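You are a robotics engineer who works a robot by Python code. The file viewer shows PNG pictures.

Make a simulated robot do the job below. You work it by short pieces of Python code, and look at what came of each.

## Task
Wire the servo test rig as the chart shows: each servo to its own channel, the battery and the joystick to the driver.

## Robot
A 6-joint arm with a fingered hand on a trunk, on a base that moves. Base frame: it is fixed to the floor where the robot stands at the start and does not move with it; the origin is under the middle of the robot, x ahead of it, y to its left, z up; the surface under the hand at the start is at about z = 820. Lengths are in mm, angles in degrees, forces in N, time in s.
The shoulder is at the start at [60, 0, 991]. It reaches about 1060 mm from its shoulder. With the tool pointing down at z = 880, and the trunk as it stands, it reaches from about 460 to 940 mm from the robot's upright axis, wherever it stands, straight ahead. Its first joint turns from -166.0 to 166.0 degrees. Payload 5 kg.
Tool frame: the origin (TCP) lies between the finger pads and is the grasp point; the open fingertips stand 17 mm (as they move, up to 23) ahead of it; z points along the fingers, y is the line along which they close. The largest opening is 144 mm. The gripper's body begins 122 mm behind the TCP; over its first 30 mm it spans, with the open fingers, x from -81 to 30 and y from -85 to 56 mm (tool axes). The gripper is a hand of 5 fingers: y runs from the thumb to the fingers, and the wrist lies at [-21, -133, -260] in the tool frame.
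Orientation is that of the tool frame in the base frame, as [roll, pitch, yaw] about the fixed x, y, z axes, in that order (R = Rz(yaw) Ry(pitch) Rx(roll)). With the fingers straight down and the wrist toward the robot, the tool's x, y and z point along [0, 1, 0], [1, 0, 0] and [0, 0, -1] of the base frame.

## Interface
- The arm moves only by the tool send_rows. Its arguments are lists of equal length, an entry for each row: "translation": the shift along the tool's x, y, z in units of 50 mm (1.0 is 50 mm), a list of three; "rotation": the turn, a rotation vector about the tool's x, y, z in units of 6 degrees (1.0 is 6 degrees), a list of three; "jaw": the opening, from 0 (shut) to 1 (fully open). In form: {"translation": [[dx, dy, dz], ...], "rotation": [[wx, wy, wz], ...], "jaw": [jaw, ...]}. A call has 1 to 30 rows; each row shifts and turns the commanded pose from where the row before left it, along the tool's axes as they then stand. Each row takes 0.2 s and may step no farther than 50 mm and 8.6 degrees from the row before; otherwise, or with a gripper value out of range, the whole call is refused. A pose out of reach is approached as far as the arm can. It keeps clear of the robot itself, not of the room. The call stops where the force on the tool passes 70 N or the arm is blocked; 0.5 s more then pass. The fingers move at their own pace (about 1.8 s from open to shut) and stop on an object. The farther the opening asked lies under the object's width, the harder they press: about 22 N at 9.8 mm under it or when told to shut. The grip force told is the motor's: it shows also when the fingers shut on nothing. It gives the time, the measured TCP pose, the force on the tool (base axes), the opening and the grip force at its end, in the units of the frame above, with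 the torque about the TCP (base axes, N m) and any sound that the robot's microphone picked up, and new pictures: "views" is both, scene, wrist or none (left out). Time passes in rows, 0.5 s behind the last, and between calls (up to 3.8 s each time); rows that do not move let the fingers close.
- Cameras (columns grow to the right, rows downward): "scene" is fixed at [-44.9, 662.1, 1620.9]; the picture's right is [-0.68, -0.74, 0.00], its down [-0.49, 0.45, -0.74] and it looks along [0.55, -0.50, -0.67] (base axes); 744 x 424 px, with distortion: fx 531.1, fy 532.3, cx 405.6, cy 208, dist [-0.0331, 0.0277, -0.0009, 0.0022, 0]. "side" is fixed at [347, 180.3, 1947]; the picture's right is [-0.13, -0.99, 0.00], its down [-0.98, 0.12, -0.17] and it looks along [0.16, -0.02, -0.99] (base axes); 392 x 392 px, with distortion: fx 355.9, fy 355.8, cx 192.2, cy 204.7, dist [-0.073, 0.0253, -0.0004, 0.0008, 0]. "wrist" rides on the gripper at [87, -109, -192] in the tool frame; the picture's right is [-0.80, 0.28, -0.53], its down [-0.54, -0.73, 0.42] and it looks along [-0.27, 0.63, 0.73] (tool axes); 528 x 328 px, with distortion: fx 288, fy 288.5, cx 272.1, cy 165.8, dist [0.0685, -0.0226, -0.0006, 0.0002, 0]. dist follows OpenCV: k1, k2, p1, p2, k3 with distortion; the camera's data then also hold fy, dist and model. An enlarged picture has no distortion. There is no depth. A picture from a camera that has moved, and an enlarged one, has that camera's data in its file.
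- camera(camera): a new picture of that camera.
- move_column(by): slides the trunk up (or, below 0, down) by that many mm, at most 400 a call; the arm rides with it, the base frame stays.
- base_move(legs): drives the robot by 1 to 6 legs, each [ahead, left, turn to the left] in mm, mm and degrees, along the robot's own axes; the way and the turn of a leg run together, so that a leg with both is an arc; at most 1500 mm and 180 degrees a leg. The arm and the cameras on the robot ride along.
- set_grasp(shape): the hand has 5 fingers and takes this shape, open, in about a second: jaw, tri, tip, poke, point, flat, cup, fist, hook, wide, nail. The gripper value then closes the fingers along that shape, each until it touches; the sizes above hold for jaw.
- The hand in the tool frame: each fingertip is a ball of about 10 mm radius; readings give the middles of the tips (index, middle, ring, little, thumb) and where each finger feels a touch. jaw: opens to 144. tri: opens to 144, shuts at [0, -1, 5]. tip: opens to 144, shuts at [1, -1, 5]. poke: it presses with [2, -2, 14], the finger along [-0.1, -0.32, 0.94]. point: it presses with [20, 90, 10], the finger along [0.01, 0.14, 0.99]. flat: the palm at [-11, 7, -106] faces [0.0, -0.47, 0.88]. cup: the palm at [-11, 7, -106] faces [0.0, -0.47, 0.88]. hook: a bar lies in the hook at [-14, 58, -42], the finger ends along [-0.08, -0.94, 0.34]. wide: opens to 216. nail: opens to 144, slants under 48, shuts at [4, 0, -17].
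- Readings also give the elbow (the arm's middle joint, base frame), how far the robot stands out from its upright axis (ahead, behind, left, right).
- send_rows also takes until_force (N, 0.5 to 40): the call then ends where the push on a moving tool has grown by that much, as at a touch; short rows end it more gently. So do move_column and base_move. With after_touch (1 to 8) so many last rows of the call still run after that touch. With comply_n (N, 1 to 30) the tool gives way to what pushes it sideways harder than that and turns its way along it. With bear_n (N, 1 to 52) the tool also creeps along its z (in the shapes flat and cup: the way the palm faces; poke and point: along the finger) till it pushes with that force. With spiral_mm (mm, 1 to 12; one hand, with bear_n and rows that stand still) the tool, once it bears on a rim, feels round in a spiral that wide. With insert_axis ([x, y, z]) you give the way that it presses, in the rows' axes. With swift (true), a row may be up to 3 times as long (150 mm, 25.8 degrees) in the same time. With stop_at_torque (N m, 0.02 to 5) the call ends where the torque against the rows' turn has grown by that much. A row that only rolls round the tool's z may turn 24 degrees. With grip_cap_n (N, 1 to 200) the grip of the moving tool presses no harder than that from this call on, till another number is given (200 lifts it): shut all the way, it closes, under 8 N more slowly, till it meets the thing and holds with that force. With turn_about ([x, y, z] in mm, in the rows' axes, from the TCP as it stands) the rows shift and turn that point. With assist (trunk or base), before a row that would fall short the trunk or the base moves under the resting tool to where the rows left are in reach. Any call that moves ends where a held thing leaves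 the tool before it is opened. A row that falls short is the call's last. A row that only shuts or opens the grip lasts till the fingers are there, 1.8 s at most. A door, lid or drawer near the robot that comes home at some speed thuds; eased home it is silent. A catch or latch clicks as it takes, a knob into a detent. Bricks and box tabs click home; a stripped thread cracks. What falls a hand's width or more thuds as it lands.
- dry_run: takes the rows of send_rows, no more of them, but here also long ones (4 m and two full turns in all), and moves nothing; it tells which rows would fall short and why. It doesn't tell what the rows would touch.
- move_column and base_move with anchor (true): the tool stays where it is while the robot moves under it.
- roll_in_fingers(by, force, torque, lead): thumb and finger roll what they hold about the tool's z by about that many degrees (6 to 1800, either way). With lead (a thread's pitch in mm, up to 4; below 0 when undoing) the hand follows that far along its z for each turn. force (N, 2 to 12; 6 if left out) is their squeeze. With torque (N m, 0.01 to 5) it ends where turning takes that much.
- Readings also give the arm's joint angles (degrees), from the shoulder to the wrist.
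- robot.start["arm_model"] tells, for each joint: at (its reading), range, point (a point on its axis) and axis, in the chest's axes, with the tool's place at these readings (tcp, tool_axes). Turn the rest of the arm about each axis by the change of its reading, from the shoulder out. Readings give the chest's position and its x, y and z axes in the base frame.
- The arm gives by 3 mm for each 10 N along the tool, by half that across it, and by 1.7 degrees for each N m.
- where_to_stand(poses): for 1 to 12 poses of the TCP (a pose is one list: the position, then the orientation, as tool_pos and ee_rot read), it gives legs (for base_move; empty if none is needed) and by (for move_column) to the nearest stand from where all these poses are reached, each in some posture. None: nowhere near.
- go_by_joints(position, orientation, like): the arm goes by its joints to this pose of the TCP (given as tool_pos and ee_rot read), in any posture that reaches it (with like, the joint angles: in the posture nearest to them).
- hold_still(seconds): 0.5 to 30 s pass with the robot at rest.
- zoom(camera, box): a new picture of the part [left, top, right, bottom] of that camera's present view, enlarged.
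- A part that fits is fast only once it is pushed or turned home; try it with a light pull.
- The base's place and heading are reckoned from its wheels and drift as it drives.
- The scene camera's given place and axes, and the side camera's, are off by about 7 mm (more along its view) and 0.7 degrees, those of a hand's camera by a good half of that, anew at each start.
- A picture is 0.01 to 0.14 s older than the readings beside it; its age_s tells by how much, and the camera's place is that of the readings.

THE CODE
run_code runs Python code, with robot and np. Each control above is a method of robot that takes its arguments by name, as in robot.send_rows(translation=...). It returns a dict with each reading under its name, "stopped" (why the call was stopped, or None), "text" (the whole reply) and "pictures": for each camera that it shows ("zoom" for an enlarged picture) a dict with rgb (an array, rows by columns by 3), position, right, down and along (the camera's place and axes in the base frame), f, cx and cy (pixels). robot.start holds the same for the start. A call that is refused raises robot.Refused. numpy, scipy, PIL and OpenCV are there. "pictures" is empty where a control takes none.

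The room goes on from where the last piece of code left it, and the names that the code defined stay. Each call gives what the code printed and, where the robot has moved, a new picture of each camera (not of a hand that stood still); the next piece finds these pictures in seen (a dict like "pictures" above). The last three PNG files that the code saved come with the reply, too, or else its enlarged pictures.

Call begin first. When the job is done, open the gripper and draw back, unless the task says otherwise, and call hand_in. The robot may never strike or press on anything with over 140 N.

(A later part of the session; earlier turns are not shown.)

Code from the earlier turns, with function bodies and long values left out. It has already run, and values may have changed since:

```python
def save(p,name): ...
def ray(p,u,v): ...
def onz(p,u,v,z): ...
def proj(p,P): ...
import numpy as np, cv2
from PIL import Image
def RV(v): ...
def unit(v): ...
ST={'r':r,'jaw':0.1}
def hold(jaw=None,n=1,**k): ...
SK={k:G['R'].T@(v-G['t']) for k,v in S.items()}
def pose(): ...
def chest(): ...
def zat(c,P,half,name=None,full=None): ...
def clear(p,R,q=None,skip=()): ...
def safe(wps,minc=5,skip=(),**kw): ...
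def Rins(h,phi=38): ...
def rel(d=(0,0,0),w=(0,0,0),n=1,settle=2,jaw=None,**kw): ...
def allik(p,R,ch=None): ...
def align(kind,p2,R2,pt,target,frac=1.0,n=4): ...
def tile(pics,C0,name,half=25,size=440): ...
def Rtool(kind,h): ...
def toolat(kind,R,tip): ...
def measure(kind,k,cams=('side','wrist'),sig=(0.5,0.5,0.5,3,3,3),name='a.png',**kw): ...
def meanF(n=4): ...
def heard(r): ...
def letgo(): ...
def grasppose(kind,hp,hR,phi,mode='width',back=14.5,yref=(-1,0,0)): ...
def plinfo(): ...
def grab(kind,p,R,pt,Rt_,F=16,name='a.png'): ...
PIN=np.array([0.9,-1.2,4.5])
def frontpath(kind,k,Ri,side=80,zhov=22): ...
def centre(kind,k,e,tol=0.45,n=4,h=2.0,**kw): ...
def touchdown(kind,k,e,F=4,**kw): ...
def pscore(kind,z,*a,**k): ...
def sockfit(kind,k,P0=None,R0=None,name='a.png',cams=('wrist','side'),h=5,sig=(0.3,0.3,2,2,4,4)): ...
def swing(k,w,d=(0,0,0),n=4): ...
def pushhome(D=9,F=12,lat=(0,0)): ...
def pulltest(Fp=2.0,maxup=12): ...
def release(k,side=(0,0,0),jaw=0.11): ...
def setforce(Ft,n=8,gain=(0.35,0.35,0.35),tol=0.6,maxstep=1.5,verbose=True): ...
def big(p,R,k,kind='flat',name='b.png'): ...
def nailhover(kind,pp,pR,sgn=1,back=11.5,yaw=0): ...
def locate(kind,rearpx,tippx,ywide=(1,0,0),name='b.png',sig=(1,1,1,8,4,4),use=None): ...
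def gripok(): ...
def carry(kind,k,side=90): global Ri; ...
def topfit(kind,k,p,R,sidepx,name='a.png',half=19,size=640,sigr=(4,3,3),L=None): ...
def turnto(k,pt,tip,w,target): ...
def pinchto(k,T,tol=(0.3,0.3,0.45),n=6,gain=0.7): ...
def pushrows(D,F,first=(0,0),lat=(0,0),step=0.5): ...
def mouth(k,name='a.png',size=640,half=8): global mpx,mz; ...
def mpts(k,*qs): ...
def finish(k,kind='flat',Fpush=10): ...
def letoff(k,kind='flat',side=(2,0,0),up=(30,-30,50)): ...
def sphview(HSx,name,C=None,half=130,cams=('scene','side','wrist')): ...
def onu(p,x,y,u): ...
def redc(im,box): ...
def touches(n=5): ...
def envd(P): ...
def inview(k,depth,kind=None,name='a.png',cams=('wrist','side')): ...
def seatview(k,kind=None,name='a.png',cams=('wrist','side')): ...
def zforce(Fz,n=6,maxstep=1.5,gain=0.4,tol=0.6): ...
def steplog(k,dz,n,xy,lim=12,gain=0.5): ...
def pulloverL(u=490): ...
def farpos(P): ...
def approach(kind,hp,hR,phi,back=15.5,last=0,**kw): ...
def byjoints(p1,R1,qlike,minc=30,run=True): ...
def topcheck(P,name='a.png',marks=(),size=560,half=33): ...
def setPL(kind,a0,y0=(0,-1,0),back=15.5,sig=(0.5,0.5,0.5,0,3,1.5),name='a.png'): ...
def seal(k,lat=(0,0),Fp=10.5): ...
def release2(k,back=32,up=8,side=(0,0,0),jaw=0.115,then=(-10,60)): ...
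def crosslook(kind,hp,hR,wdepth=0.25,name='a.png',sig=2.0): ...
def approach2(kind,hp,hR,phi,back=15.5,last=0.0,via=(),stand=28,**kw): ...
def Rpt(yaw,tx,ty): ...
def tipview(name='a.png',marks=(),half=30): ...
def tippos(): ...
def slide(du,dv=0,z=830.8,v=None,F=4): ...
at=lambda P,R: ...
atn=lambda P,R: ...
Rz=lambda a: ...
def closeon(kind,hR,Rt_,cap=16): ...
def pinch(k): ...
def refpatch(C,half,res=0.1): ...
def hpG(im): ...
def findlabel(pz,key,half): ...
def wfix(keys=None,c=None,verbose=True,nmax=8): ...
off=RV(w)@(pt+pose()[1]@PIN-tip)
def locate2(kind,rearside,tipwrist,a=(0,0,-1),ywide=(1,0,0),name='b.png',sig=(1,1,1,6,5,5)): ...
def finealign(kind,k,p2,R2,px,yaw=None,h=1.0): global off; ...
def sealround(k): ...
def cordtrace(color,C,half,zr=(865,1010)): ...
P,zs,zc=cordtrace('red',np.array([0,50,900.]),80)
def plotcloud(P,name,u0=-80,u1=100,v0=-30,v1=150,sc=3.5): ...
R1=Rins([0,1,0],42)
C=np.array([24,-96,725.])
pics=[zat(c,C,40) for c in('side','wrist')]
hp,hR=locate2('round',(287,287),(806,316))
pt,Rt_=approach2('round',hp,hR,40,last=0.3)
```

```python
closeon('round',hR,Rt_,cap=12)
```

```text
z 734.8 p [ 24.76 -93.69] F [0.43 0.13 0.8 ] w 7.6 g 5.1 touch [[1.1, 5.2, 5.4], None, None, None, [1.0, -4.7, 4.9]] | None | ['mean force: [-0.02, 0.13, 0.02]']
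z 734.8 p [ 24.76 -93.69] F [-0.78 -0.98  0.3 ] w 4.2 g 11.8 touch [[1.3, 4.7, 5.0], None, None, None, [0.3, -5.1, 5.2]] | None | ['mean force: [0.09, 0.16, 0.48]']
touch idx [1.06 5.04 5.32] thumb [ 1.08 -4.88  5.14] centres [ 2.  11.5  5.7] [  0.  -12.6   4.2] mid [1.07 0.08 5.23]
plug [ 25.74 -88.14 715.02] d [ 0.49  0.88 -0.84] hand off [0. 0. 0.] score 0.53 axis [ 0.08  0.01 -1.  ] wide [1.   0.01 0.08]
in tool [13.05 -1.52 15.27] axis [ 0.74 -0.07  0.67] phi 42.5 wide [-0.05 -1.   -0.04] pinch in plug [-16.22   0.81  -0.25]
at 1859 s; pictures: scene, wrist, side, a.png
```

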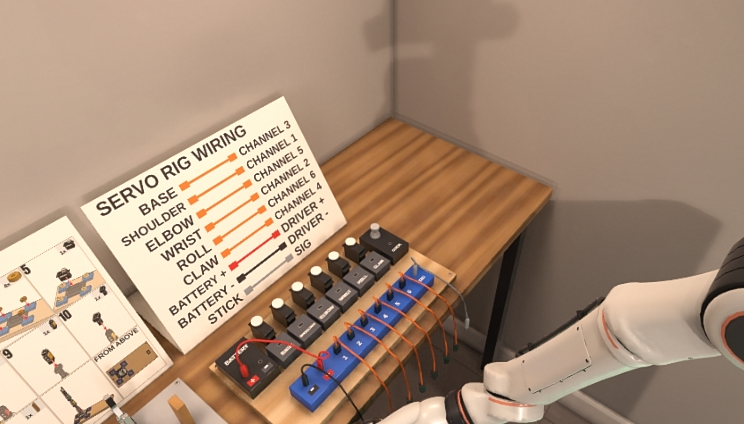

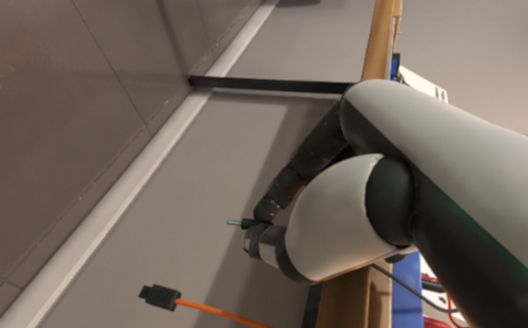

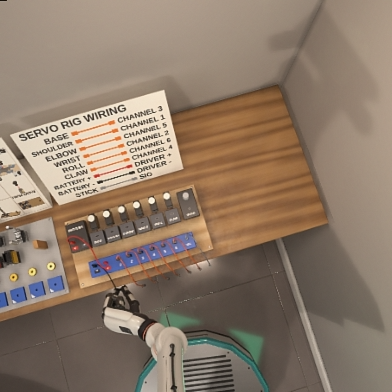

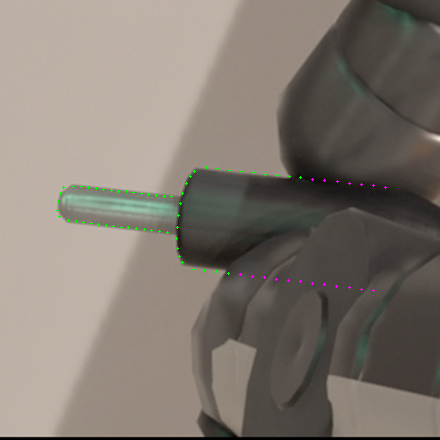

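```python
k='B-'
p,R=pose()
r=safe([(p+[0,-22,22],R),(p+[-2,-38,100],R),(np.array([15,-125,960.]),R)],lin=10);print(gripok())
Ri=Rtool('round',RV([0,0,22])@np.array([0,1,0.]));hov=toolat('round',Ri,SK[k]+[0,0,22]);print(hov)
r=safe([(np.array([-40,-85,965.]),R),(np.array([-68,-10,965.]),Ri),(np.array([-52,42,955.]),Ri),(np.array([-48,46,928.]),Ri)],lin=8,ang=3);print(gripok(),meanF(2));touches(2)
zat('scene',[0,20,900],130,'a.png');zat('side',[0,40,900],90,'b.png')
```

```text
check: worst (25.6, 'table', 'h26', [25.0, -105.0, 746.0]) maxjstep 5.6 ikerr 0.0 qend [ -8.  -8.   0. 132. -90. -45.  24.] min|J6| 44.0
t 1865.0 p [  16.37 -125.03  961.23] x [ 0.01 -0.66 -0.75] z [ 0.    0.75 -0.66] F [-0.46  0.28  0.2 ] w 3.4 g 12.5 q [-8.1, -8.4, 0.0, 132.1, -89.6, -45.2, 24.3] 
True
[-17.26  84.86 918.42]
check: worst (31.7, 'plugB+', 'h8', [-48.0, 46.0, 928.0]) maxjstep 8.3 ikerr 0.0 qend [ -8.  31.   0.  88. -90. -71.  33.] min|J6| 37.0
t 1872.5 p [-49.83  45.24 927.33] x [ 0.2  -0.64 -0.74] z [-0.32  0.67 -0.67] F [-0.36  0.87 -0.1 ] w 3.4 g 11.8 q [-8.3, 30.4, 0.0, 88.8, -89.6, -70.9, 32.6] 
True [-0.21 -0.03 -0.21]
touch idx [1.3  4.55 4.9 ] thumb [ 1.55 -4.45  5.2 ] centres [ 2.  11.5  5.7] [  0.  -12.6   4.2] mid [1.42 0.05 5.05]
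at 1874 s; pictures: scene, wrist, side, a.png, b.png
```

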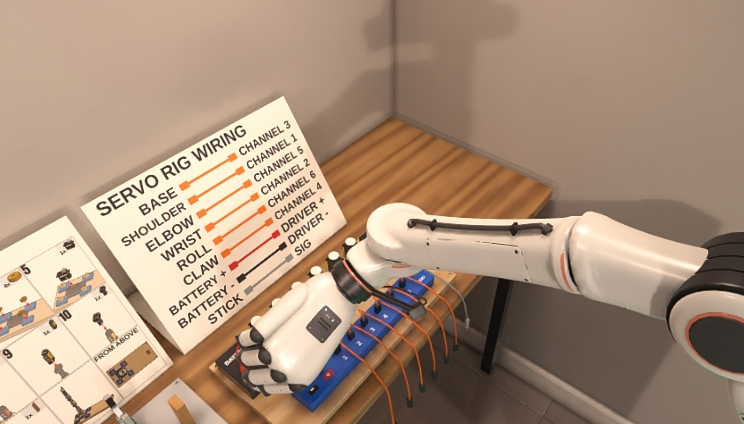

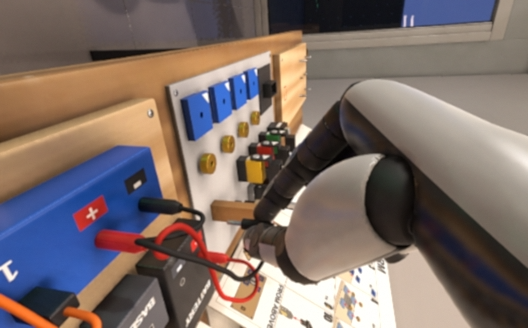

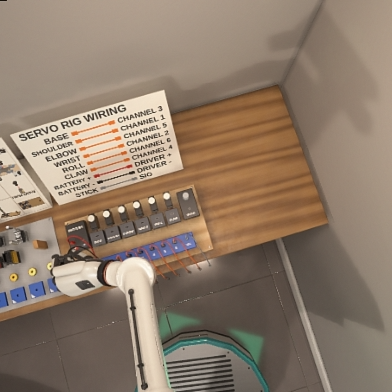

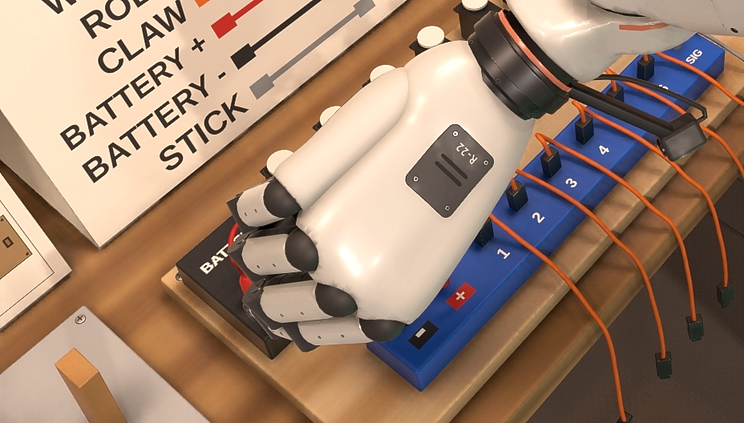

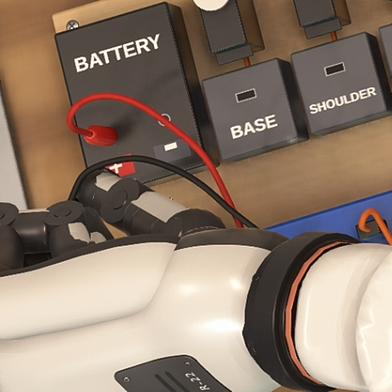

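```python
r=safe([(np.array([-24,72,924.]),Ri),(hov+[6,10,2],Ri),(hov+[3,5,-8],Ri),(hov+[0,0,-10],Ri)],lin=5,until_force=3);print(meanF(2));touches(2)
p2,R2,pt,e=measure('round',k,cams=('wrist',),sig=(0.4,0.4,0.4,2,3,3))
zat('side',[0,60,900],70,'b.png')
```

```text
check: worst (6.1, 'plugB+', 'h0', [-17.0, 85.0, 908.0]) maxjstep 3.6 ikerr 0.0 qend [ -5.  38.   0.  79. -90. -75.  35.] min|J6| 73.0
t 1877.8 p [-17.02  85.9  909.73] x [ 0.21 -0.65 -0.73] z [-0.32  0.66 -0.68] F [ 0.06 -0.21 -0.2 ] w 3.4 g 11.7 q [-5.4, 38.4, 0.0, 78.4, -90.8, -75.3, 35.9] 
[ 0.02 -0.19  0.39]
touch idx [0.7  5.35 5.1 ] thumb [ 1.2  -3.55  4.8 ] centres [ 2.  11.5  5.7] [  0.  -12.6   4.2] mid [0.95 0.9  4.95]
wfix ['L1', 'LD+', 'LSHOULDER', 'SHOULDER', 'LD-', 'LBASE', 'BASE', 'LB-', 'B-', 'LB+'] of 10 [ 0.64 -1.65 -0.33 -0.13 -0.02  0.13]
true [-17.39  85.71 907.86] minus reading [-0.42 -0.48 -1.86] [-0.03 -0.17  0.13]
plug [-17.75  87.91 888.23] d [0.35 0.01 0.38] hand off [0.01 0.   0.02] score 0.2 axis [ 0.04 -0.03 -1.  ] wide [0.92 0.38 0.02]
in tool [12.85 -1.82 14.92] axis [ 0.76 -0.09  0.65] phi 40.4 wide [-0.07 -1.   -0.06] w 3.4 g 12.4
== tip [ 0.84  0.27 11.82] skew [1.83 2.15 0.  ]
at 1879 s; pictures: scene, wrist, side, a.png, b.png
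```

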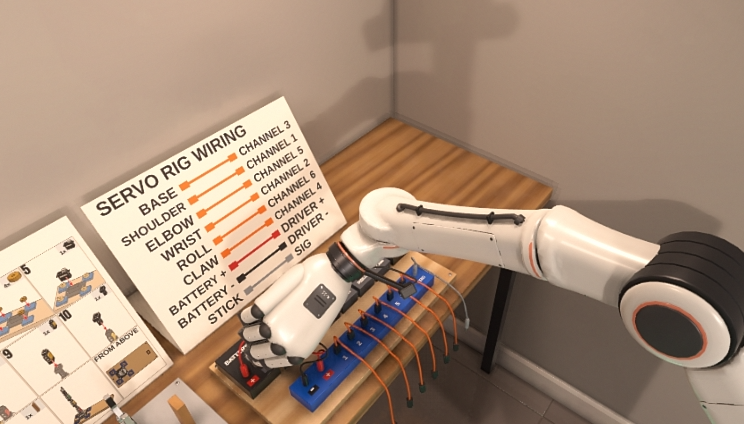

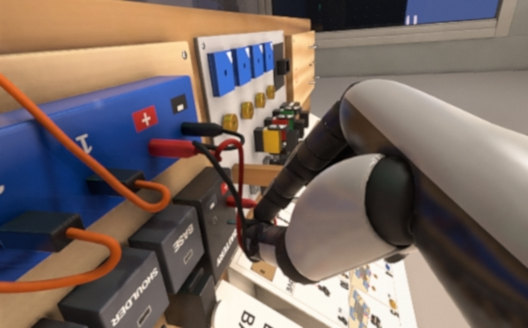

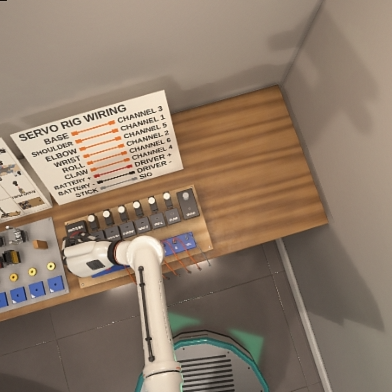

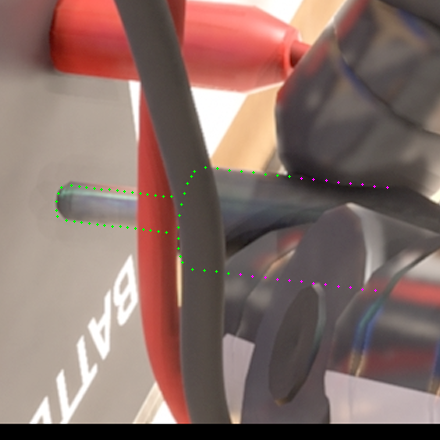

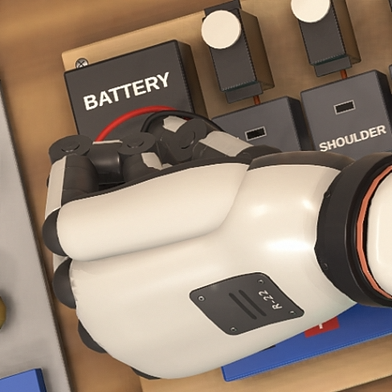

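```python
align('round',p2,R2,pt,SK[k]+[0,0,4],frac=0.6)
finealign('round',k,None,None,None)
print(meanF(2))
```

```text
align d [-0.08 -0.92 -7.87] w [1.1  1.29 0.  ]
wfix ['L2', 'L1', 'LD+', 'LSHOULDER', 'LD-', 'LBASE', 'BASE', 'LB-', 'B-', 'LB+'] of 10 [ 1.2  -2.37 -0.18  0.02 -0.07  0.19]
true [-17.09  85.2  898.92] minus reading [-1.21  1.53 -1.9 ] [-0.07 -0.26  0.01]
plug [-17.89  87.66 879.09] d [-0.09 -0.21 -0.25] hand off [ 0.02 -0.14  0.07] score 0.37 axis [ 0.01 -0.02 -1.  ] wide [ 0.92  0.38 -0.  ]
in tool [13.11 -1.72 15.12] axis [ 0.76 -0.07  0.65] phi 40.3 wide [-0.06 -1.   -0.05] w 3.4 g 12.3
== tip [0.25 0.25 2.67] skew [0.92 0.3  0.  ]
off [ 0.67  0.07 30.18] w [0.92 0.3  0.  ]
pinchto [[0.43, 0.12, 33.52], [-0.21, -0.12, 31.5], [0.72, 0.87, 30.92], [0.62, -0.31, 31.04], [0.62, -0.26, 30.86], [0.61, -0.28, 30.87]]
pinch rel socket [ 0.83  1.3  31.52] n 10
[ 0.05 -0.47 -0.08]
at 1886 s; pictures: scene, wrist, side, a.png, b.png, c.png
```

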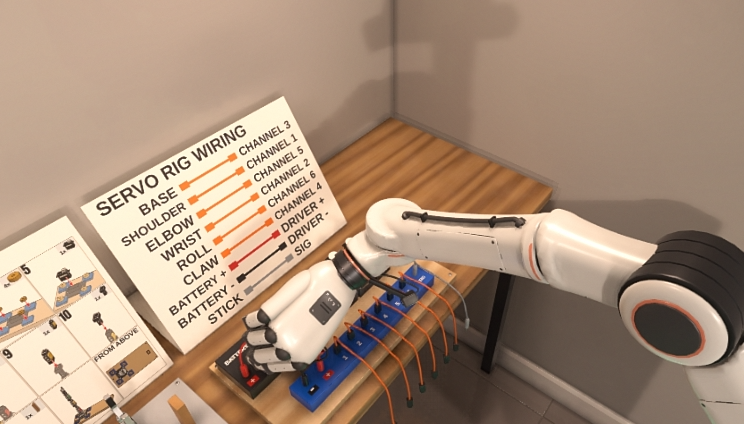

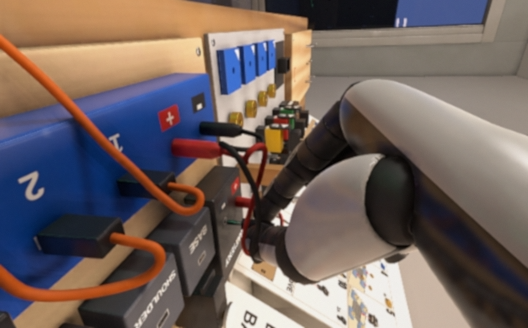

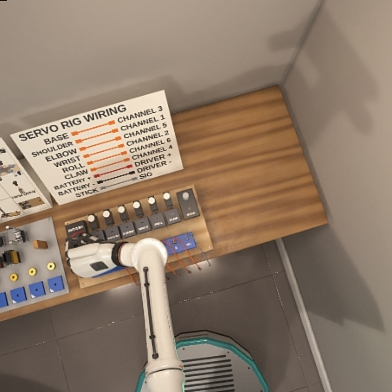

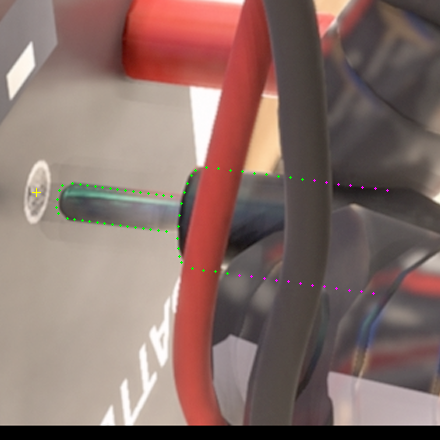

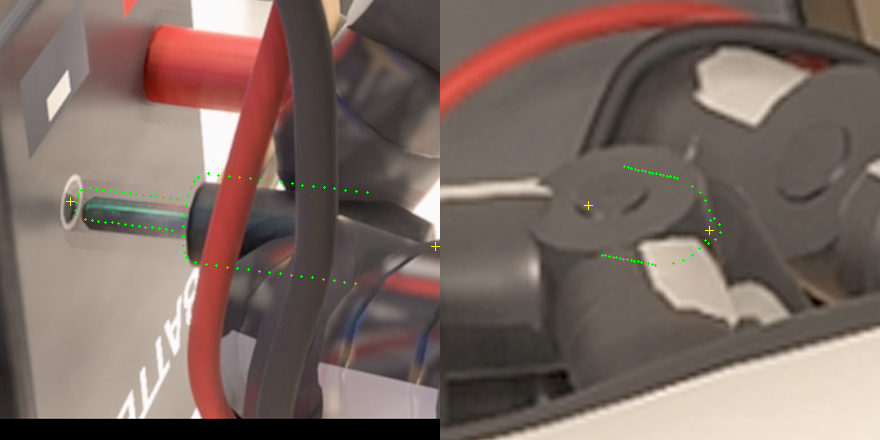

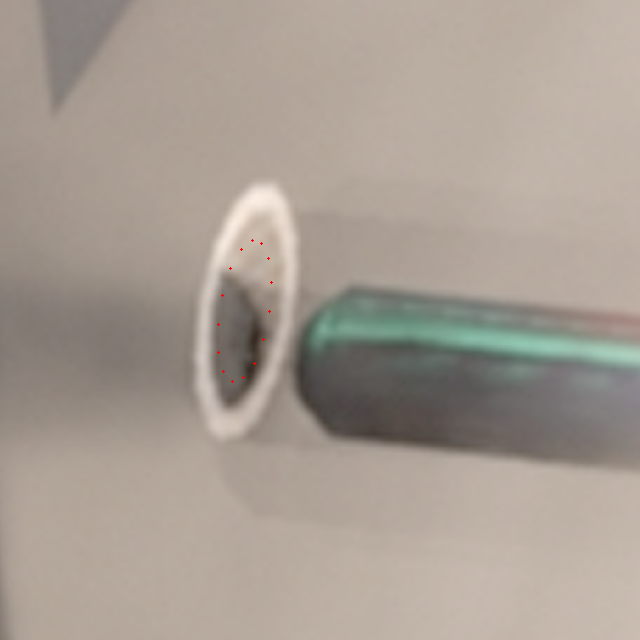

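```python
def foot(k,real,mirror):
    a=mpx(*real);b=mpx(*mirror);m=mpx((real[0]+mirror[0])/2,(real[1]+mirror[1])/2)
    F=onz(*m,862.4);o,d=ray(*a);t=((F-o)[:2]@d[:2])/(d[:2]@d[:2]);T=o+t*d
    print('foot',(F-SK[k]).round(2),'tip edge',(T-SK[k]).round(2),'ray',unit(d).round(2));return F-SK[k]
f_=foot(k,(297,358),(263,346));print(pinch(k),off)
```

```text
foot [-1.81  2.58 -0.02] tip edge [-1.75  2.65  0.45] ray [-0.74  0.58 -0.34]
[ 0.88  1.32 31.71] [ 0.67  0.07 30.18]
at 1886 s; pictures: 6033_zoom.png, 6034_zoom.png, 6035_zoom.png
```

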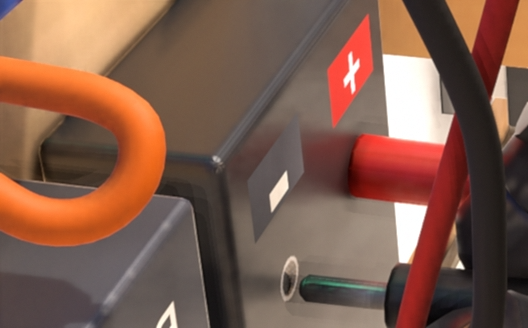

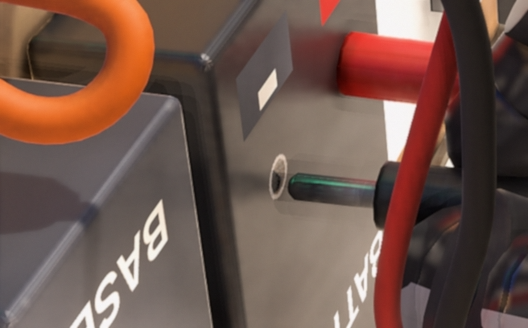

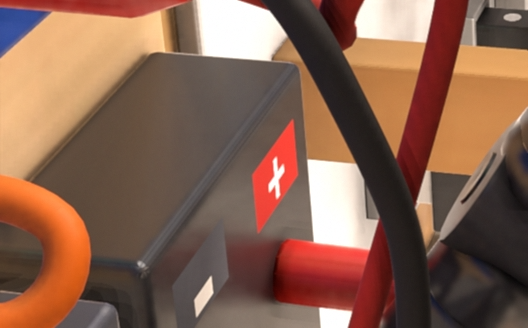

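```python
def nudge(d,w=(0,0,0),n=2):
    p,R=pose();c=R@PIN;dd=np.array(d,float)+c-RV(w)@c
    return rel(dd,w=w,n=n)
nudge([0.9,-1.9,0.3],[-1.3,-1.7,0]);print(pinch(k));mouth(k,'c.png')
```

```text
[ 2.1  -1.3  32.02]
at 1887 s; pictures: scene, wrist, side, c.png
```

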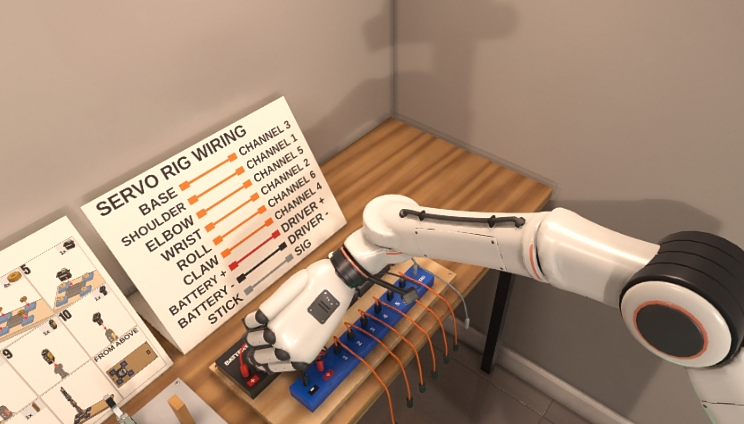

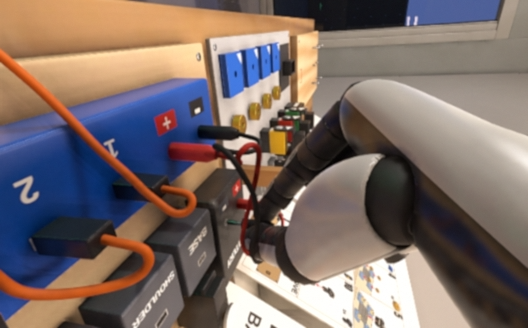

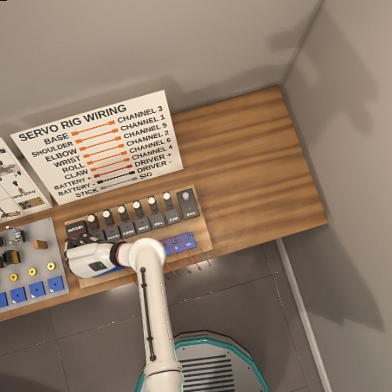

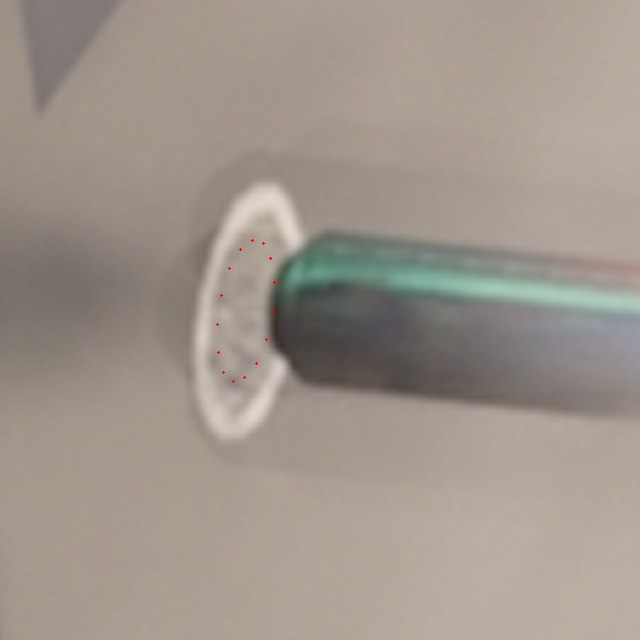

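```python
h,F=pushrows(7,4,first=(0.1,0.2));mouth(k,'c.png');print(ST['r']['touch'])
inview(k,5,name='b.png',cams=('wrist','scene'))
```

```text
push  [] [-0.37  0.4   2.62]
[[1.3, 4.8, 7.2], None, None, None, [0.3, -4.1, 5.0]]
pinch rel socket [ 1.48 -2.17 25.51] n 9
at 1891 s; pictures: scene, wrist, side, c.png, b.png
```

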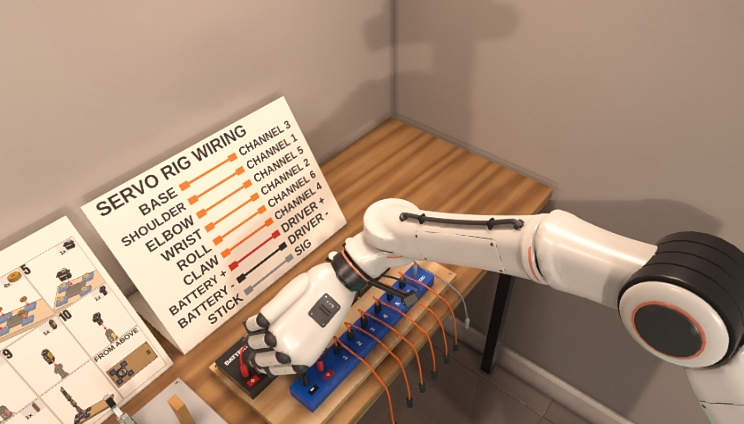

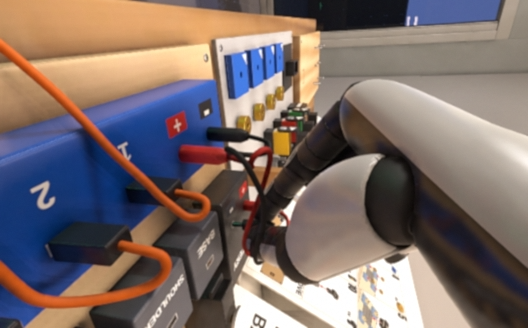

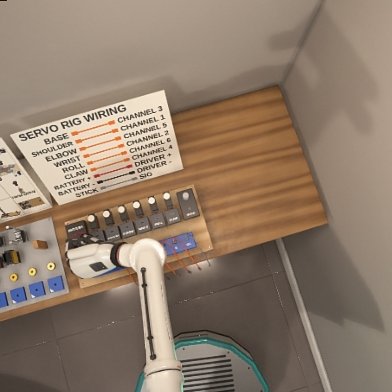

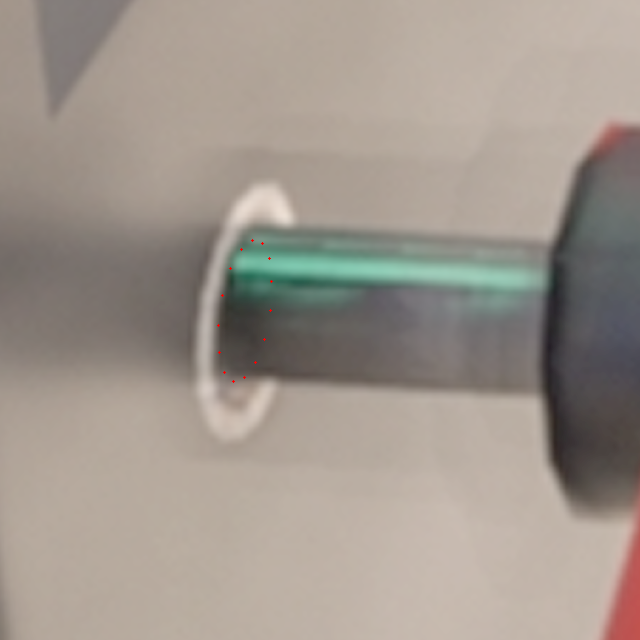

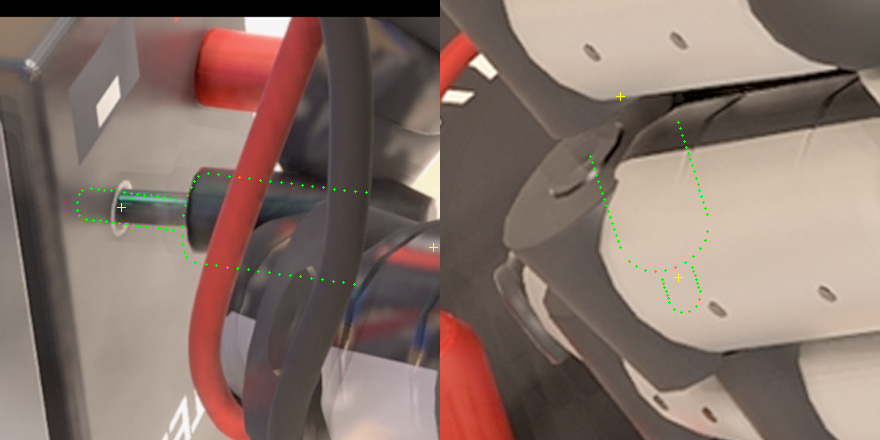

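```python
hold(0.0,n=1,grip_cap_n=14)
rel([0.6,1.3,0],n=2);print(meanF(2),pinch(k))
h,F=pushrows(14,8,first=(0,0));seatview(k,name='b.png',cams=('wrist','scene'));print(ST['r']['touch'],pinch(k));mouth(k,'c.png')
```

```text
[-0.97 -0.76  1.87] [ 1.56 -0.06 25.56]
push stopped in row 24: t [] [-0.92 -0.05  2.38]
[[1.2, 6.4, 6.7], None, None, None, [-0.4, -3.8, 4.6]] [ 2.2  -1.34 19.25]
at 1899 s; pictures: scene, wrist, side, b.png, c.png
```

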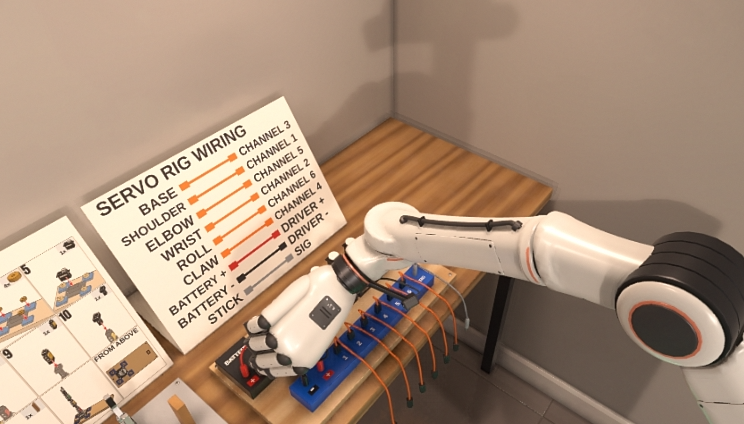

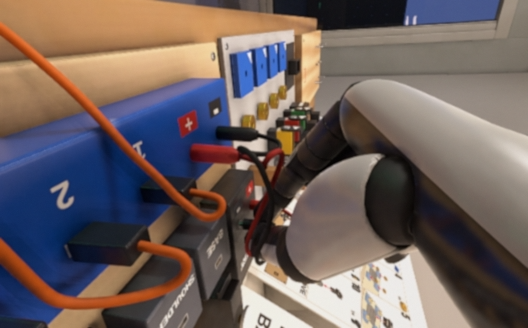

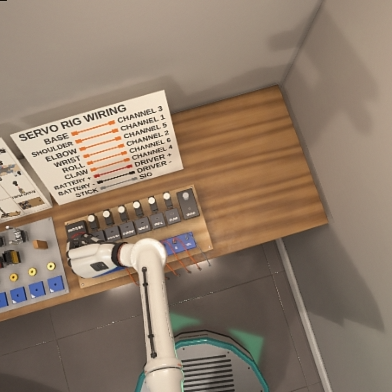

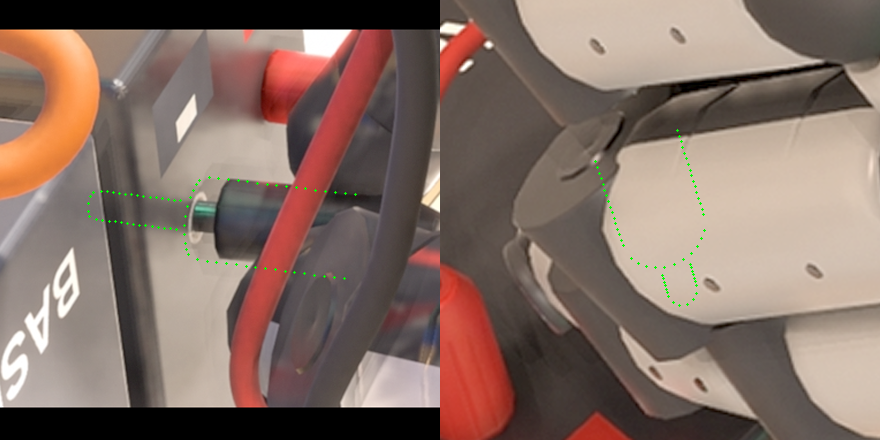

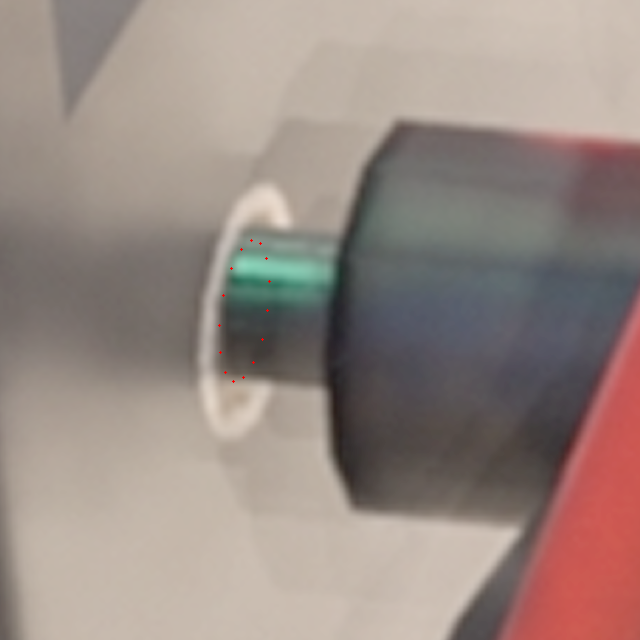

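```python
rel([0,0.7,-1.5],n=2)
def pressin(Fmax=11.5,n=8,step=1.0):
    log=[];H=[]
    for i in range(n):
        F=meanF(2);H+=heard(ST['r']);log.append(F.round(1).tolist())
        if any('snap' in h for h in H) or F[2]>Fmax: break
        r=rel([0,0,-step],settle=0);H+=heard(r)
    print('pressin',log,H);return H
H=pressin();seatview(k,name='b.png',cams=('wrist','scene'));print(ST['r']['touch'],pinch(k));mouth(k,'c.png')
```

```text
pressin [[-0.9, -0.7, 3.3], [-1.4, -1.1, 5.8], [-1.6, -1.7, 7.4], [-1.0, -1.7, 8.1], [-1.0, -1.9, 9.1], [-1.1, -1.3, 7.2]] ['heard: snap']
[[1.7, 6.4, 6.0], None, None, None, [-1.4, -3.6, 4.4]] [ 1.98 -0.56 16.  ]
at 1905 s; pictures: scene, wrist, side, b.png, c.png
```

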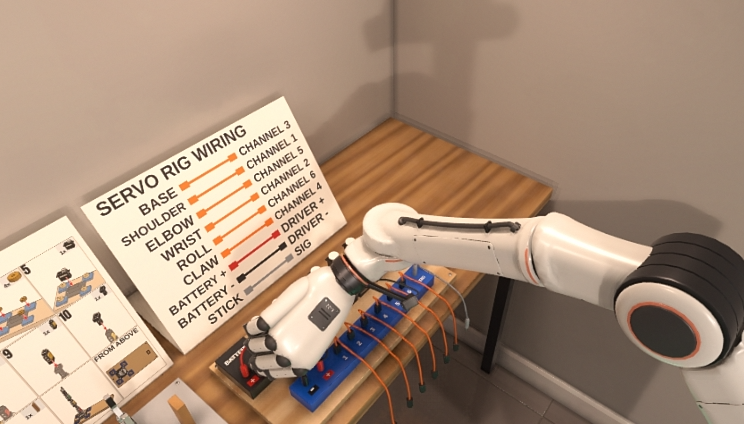

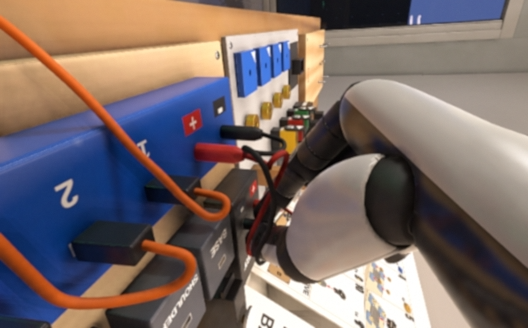

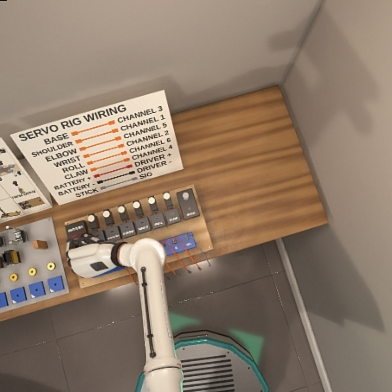

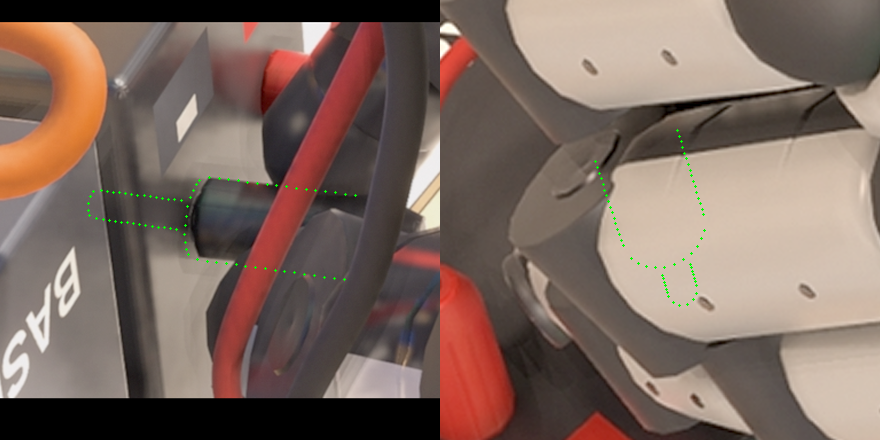

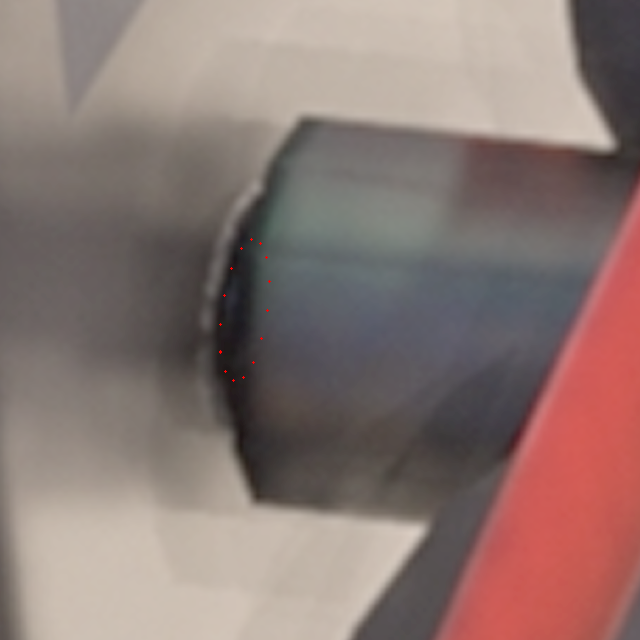

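```python
zforce(10,n=4,maxstep=1.0,tol=1.0);mouth(k,'c.png')
sealround(k)
r=release(k,jaw=0.095)
if not r['stopped']:
    p,R=pose();r=safe([(p+[20,-30,60],R),(p+[120,-170,60],R)],lin=15)
seatview(k,cams=('scene','side'),name='b.png');zat('scene',[0,20,900],130,'a.png')
```

```text
zforce 10 [[-0.9, -1.8, 7.2], [-0.9, -1.7, 7.3], [-1.0, -1.5, 9.1]] []
zforce 0 [[-1.0, -1.8, 9.0], [-1.5, -1.4, 6.2], [-1.5, -0.5, 2.2], [-2.2, -0.5, -1.0], [-1.4, -0.5, -0.2]] []
zforce -3 [[-1.2, -0.6, 0.2], [-1.0, -0.5, -0.1], [-2.2, -1.1, -3.7]] []
[[1.1, 6.2, 5.9], None, None, None, [0.3, -3.2, 5.6]]
zforce 5 [[-2.2, -1.7, -4.3], [-2.1, -0.3, 0.3], [-2.1, -1.1, 4.5]] []
z 905.6 p [-9.27 69.46] F [-0.26  0.25 -0.2 ] w 15.3 g 0.0 touch None | None | []
z 960.9 p [ 0.29 54.74] F [-0.69  0.12 -0.1 ] w 15.9 g 0.1 touch None | None | []
check: worst (82.9, 'plugD-', 'h0', [7.0, 45.0, 981.0]) maxjstep 4.0 ikerr 0.0 qend [ 13.   6.   0. 108. -90. -95.  38.] min|J6| 79.0
t 1929.4 p [ 118.21 -113.8  1020.83] x [ 0.21 -0.64 -0.74] z [-0.32  0.67 -0.67] F [-0.19  0.64  1.4 ] w 15.9 g 0.0 q [13.0, 6.1, 0.0, 108.2, -89.6, -95.1, 37.7]
at 1929 s; pictures: scene, wrist, side, c.png, b.png, a.png
```

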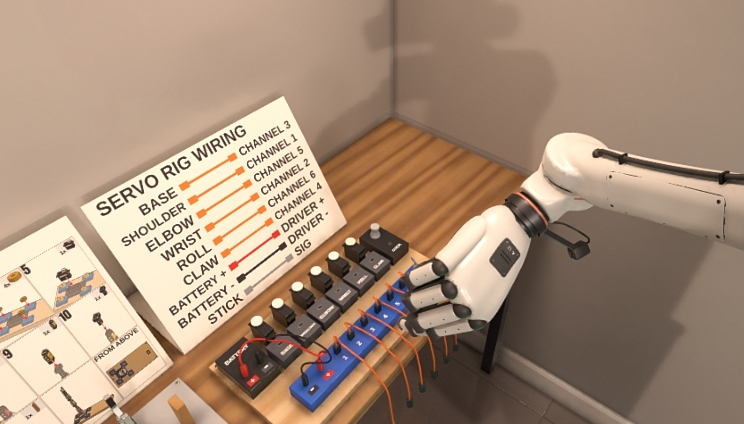

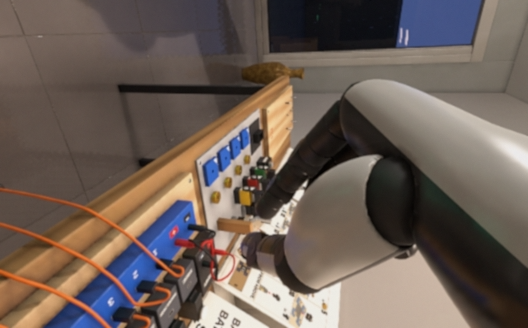

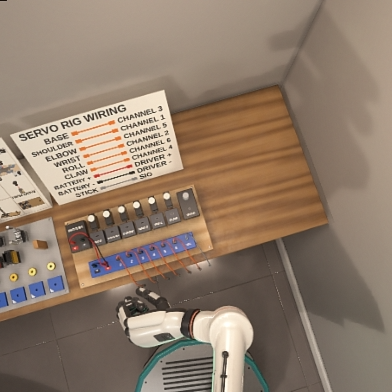

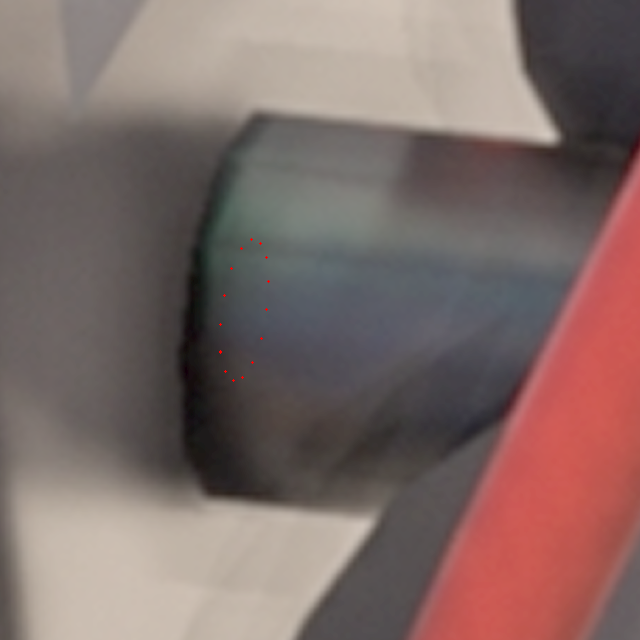

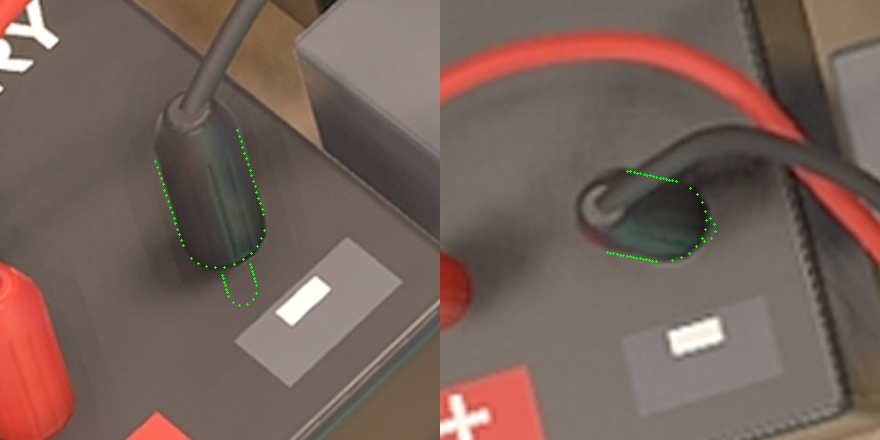

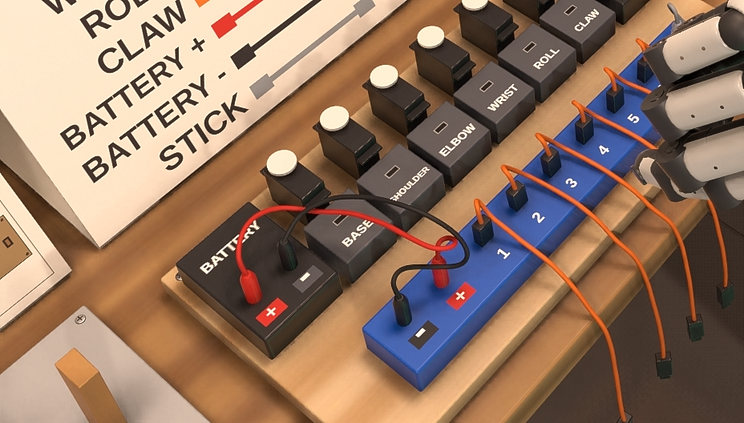

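```python
hold(0.17,n=1,grip_cap_n=200)
R1=Rins([0,1,0],42)
r=safe([(np.array([205,-200,930.]),R1),(np.array([215,-190,745.]),R1)],lin=20)
zat('scene',[190,-70,790],130,'b.png')
C=np.array([200,-110,700.]);pics=[zat(c,C,55) for c in('scene','side','wrist')];pxf=tile(pics,C,'a.png',half=55,size=500)
```

```text
check: worst (97.9, 'table', 'h8', [212.0, -192.0, 791.0]) maxjstep 4.7 ikerr 0.0 qend [ 27.  22.   0. 137. -77. -67. -18.] min|J6| 67.0
t 1934.3 p [ 215.82 -191.53  745.33] x [ 0.   -0.67 -0.75] z [-0.    0.75 -0.67] F [-0.34  0.36  0.1 ] w 25.5 g 0.1 q [26.6, 22.0, 0.0, 136.8, -76.8, -67.3, -18.2]
at 1934 s; pictures: scene, wrist, side, b.png, a.png
```

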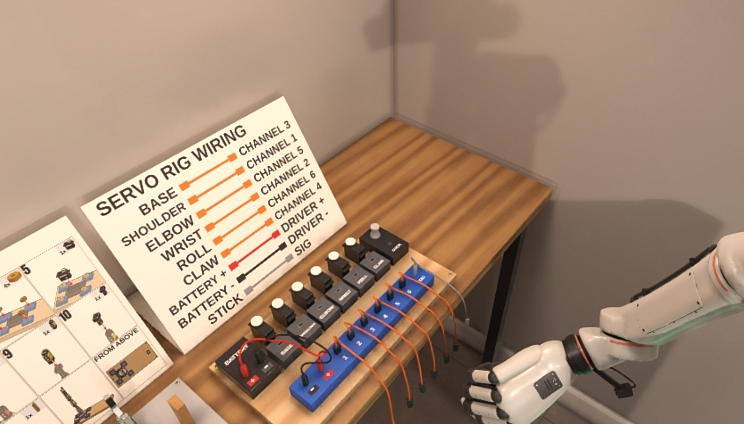

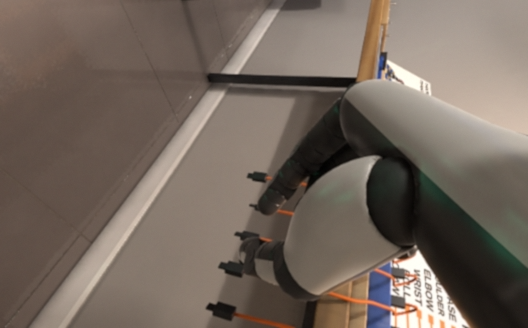

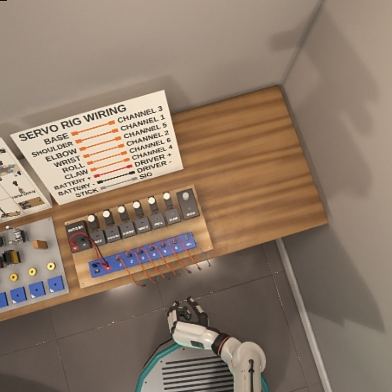

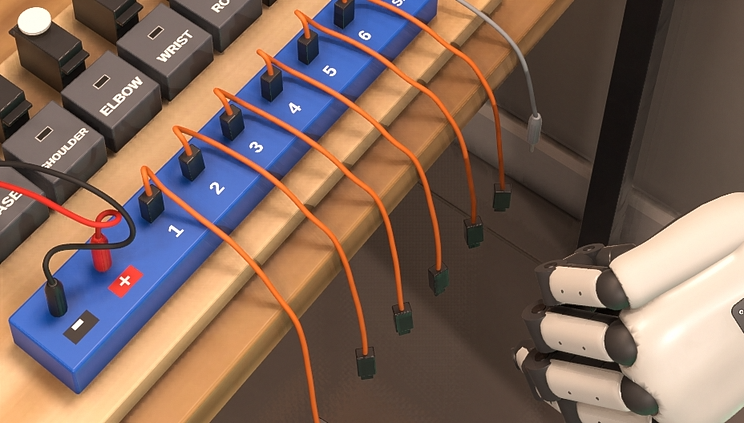

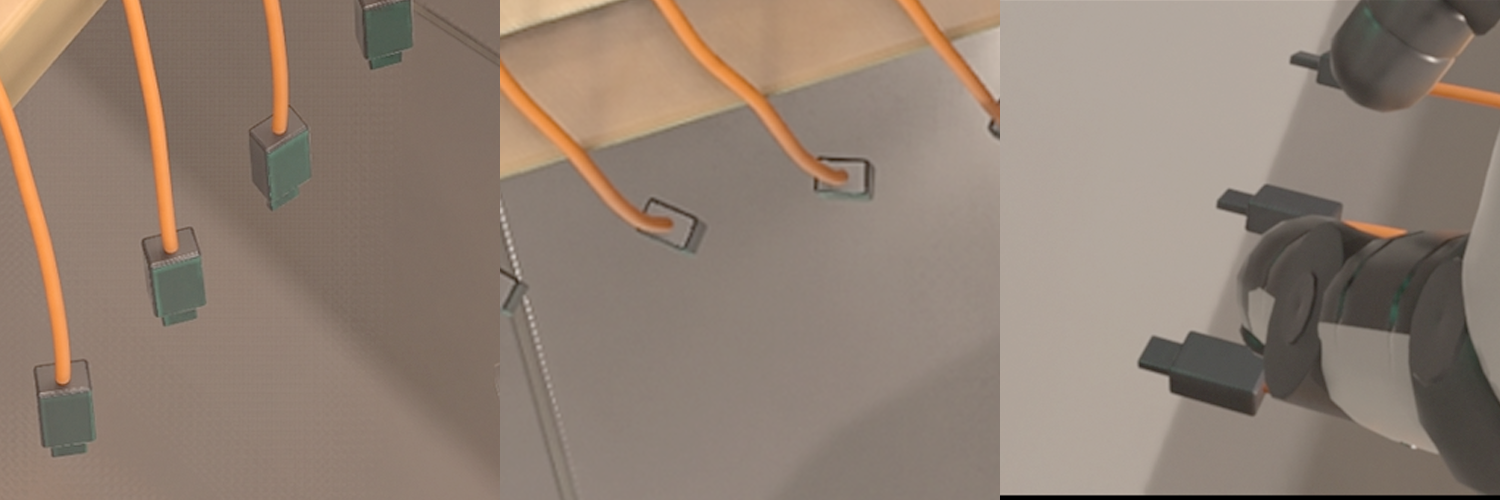

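```python
hp,hR=locate('flat',[(171,247),(668,224)],[(181,321),(1218,200)],ywide=(0.77,-0.64,0),sig=(1,1,1,10,4,4))
pg,Rg_=grasppose('flat',hp,hR,38,back=15.5);print(clear(pg,Rg_)[:2])
cp0,cR0=chest()
for bu in (131,30,-50):
    ch=(np.array([bu,cp0[1],cp0[2]]),cR0)
    print(bu,allik(pg,Rg_,ch),allik(pg-53*Rg_[:,2],Rg_,ch)[-1],allik(pg+[0,-30,250],Rg_,ch)[-1])
```

```text
(array([185.07, -99.14, 710.36]), [0.14, 0.14]) (array([ 185.25, -102.61,  684.34]), [1.05, 1.05]) 26.247543277449427
plug [ 185.04 -101.25  691.1 ] d [-0.16  0.33 -0.98] hand off [-0.03 -0.4  -2.  ] score 0.41 axis [-0.01 -0.14 -0.99] wide [ 0.78 -0.63  0.08]
[(-8.2, 'table', 'h26'), (26.7, 'board', 'h26')]
131 [array([ -6.,  25.,   0., 137., 156.,  40., 111.]), array([ -6.,  25.,   0., 137.,  -3., -40., -48.])] [-10.  16.   0. 142.   1. -36. -51.] [  -5.  -15.    0.  135. -130.  -12.   67.]
30 [array([ 10.,  27.,   0., 133., 134.,  41., 121.]), array([ 10.,  27.,   0., 133., -25., -41., -38.])] [  8.  17.   0. 140. -25. -37. -38.] [  12.  -11.    0.  132. -107.  -27.   41.]
-50 [array([ 21.,  29.,   0., 127., 117.,  41., 129.]), array([ 21.,  29.,   0., 127., -42., -41., -29.])] [ 19.  20.   0. 134. -43. -39. -28.] [  23.   -5.    0.  126. -102.  -37.   36.]
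at 1934 s; pictures: b.png
```

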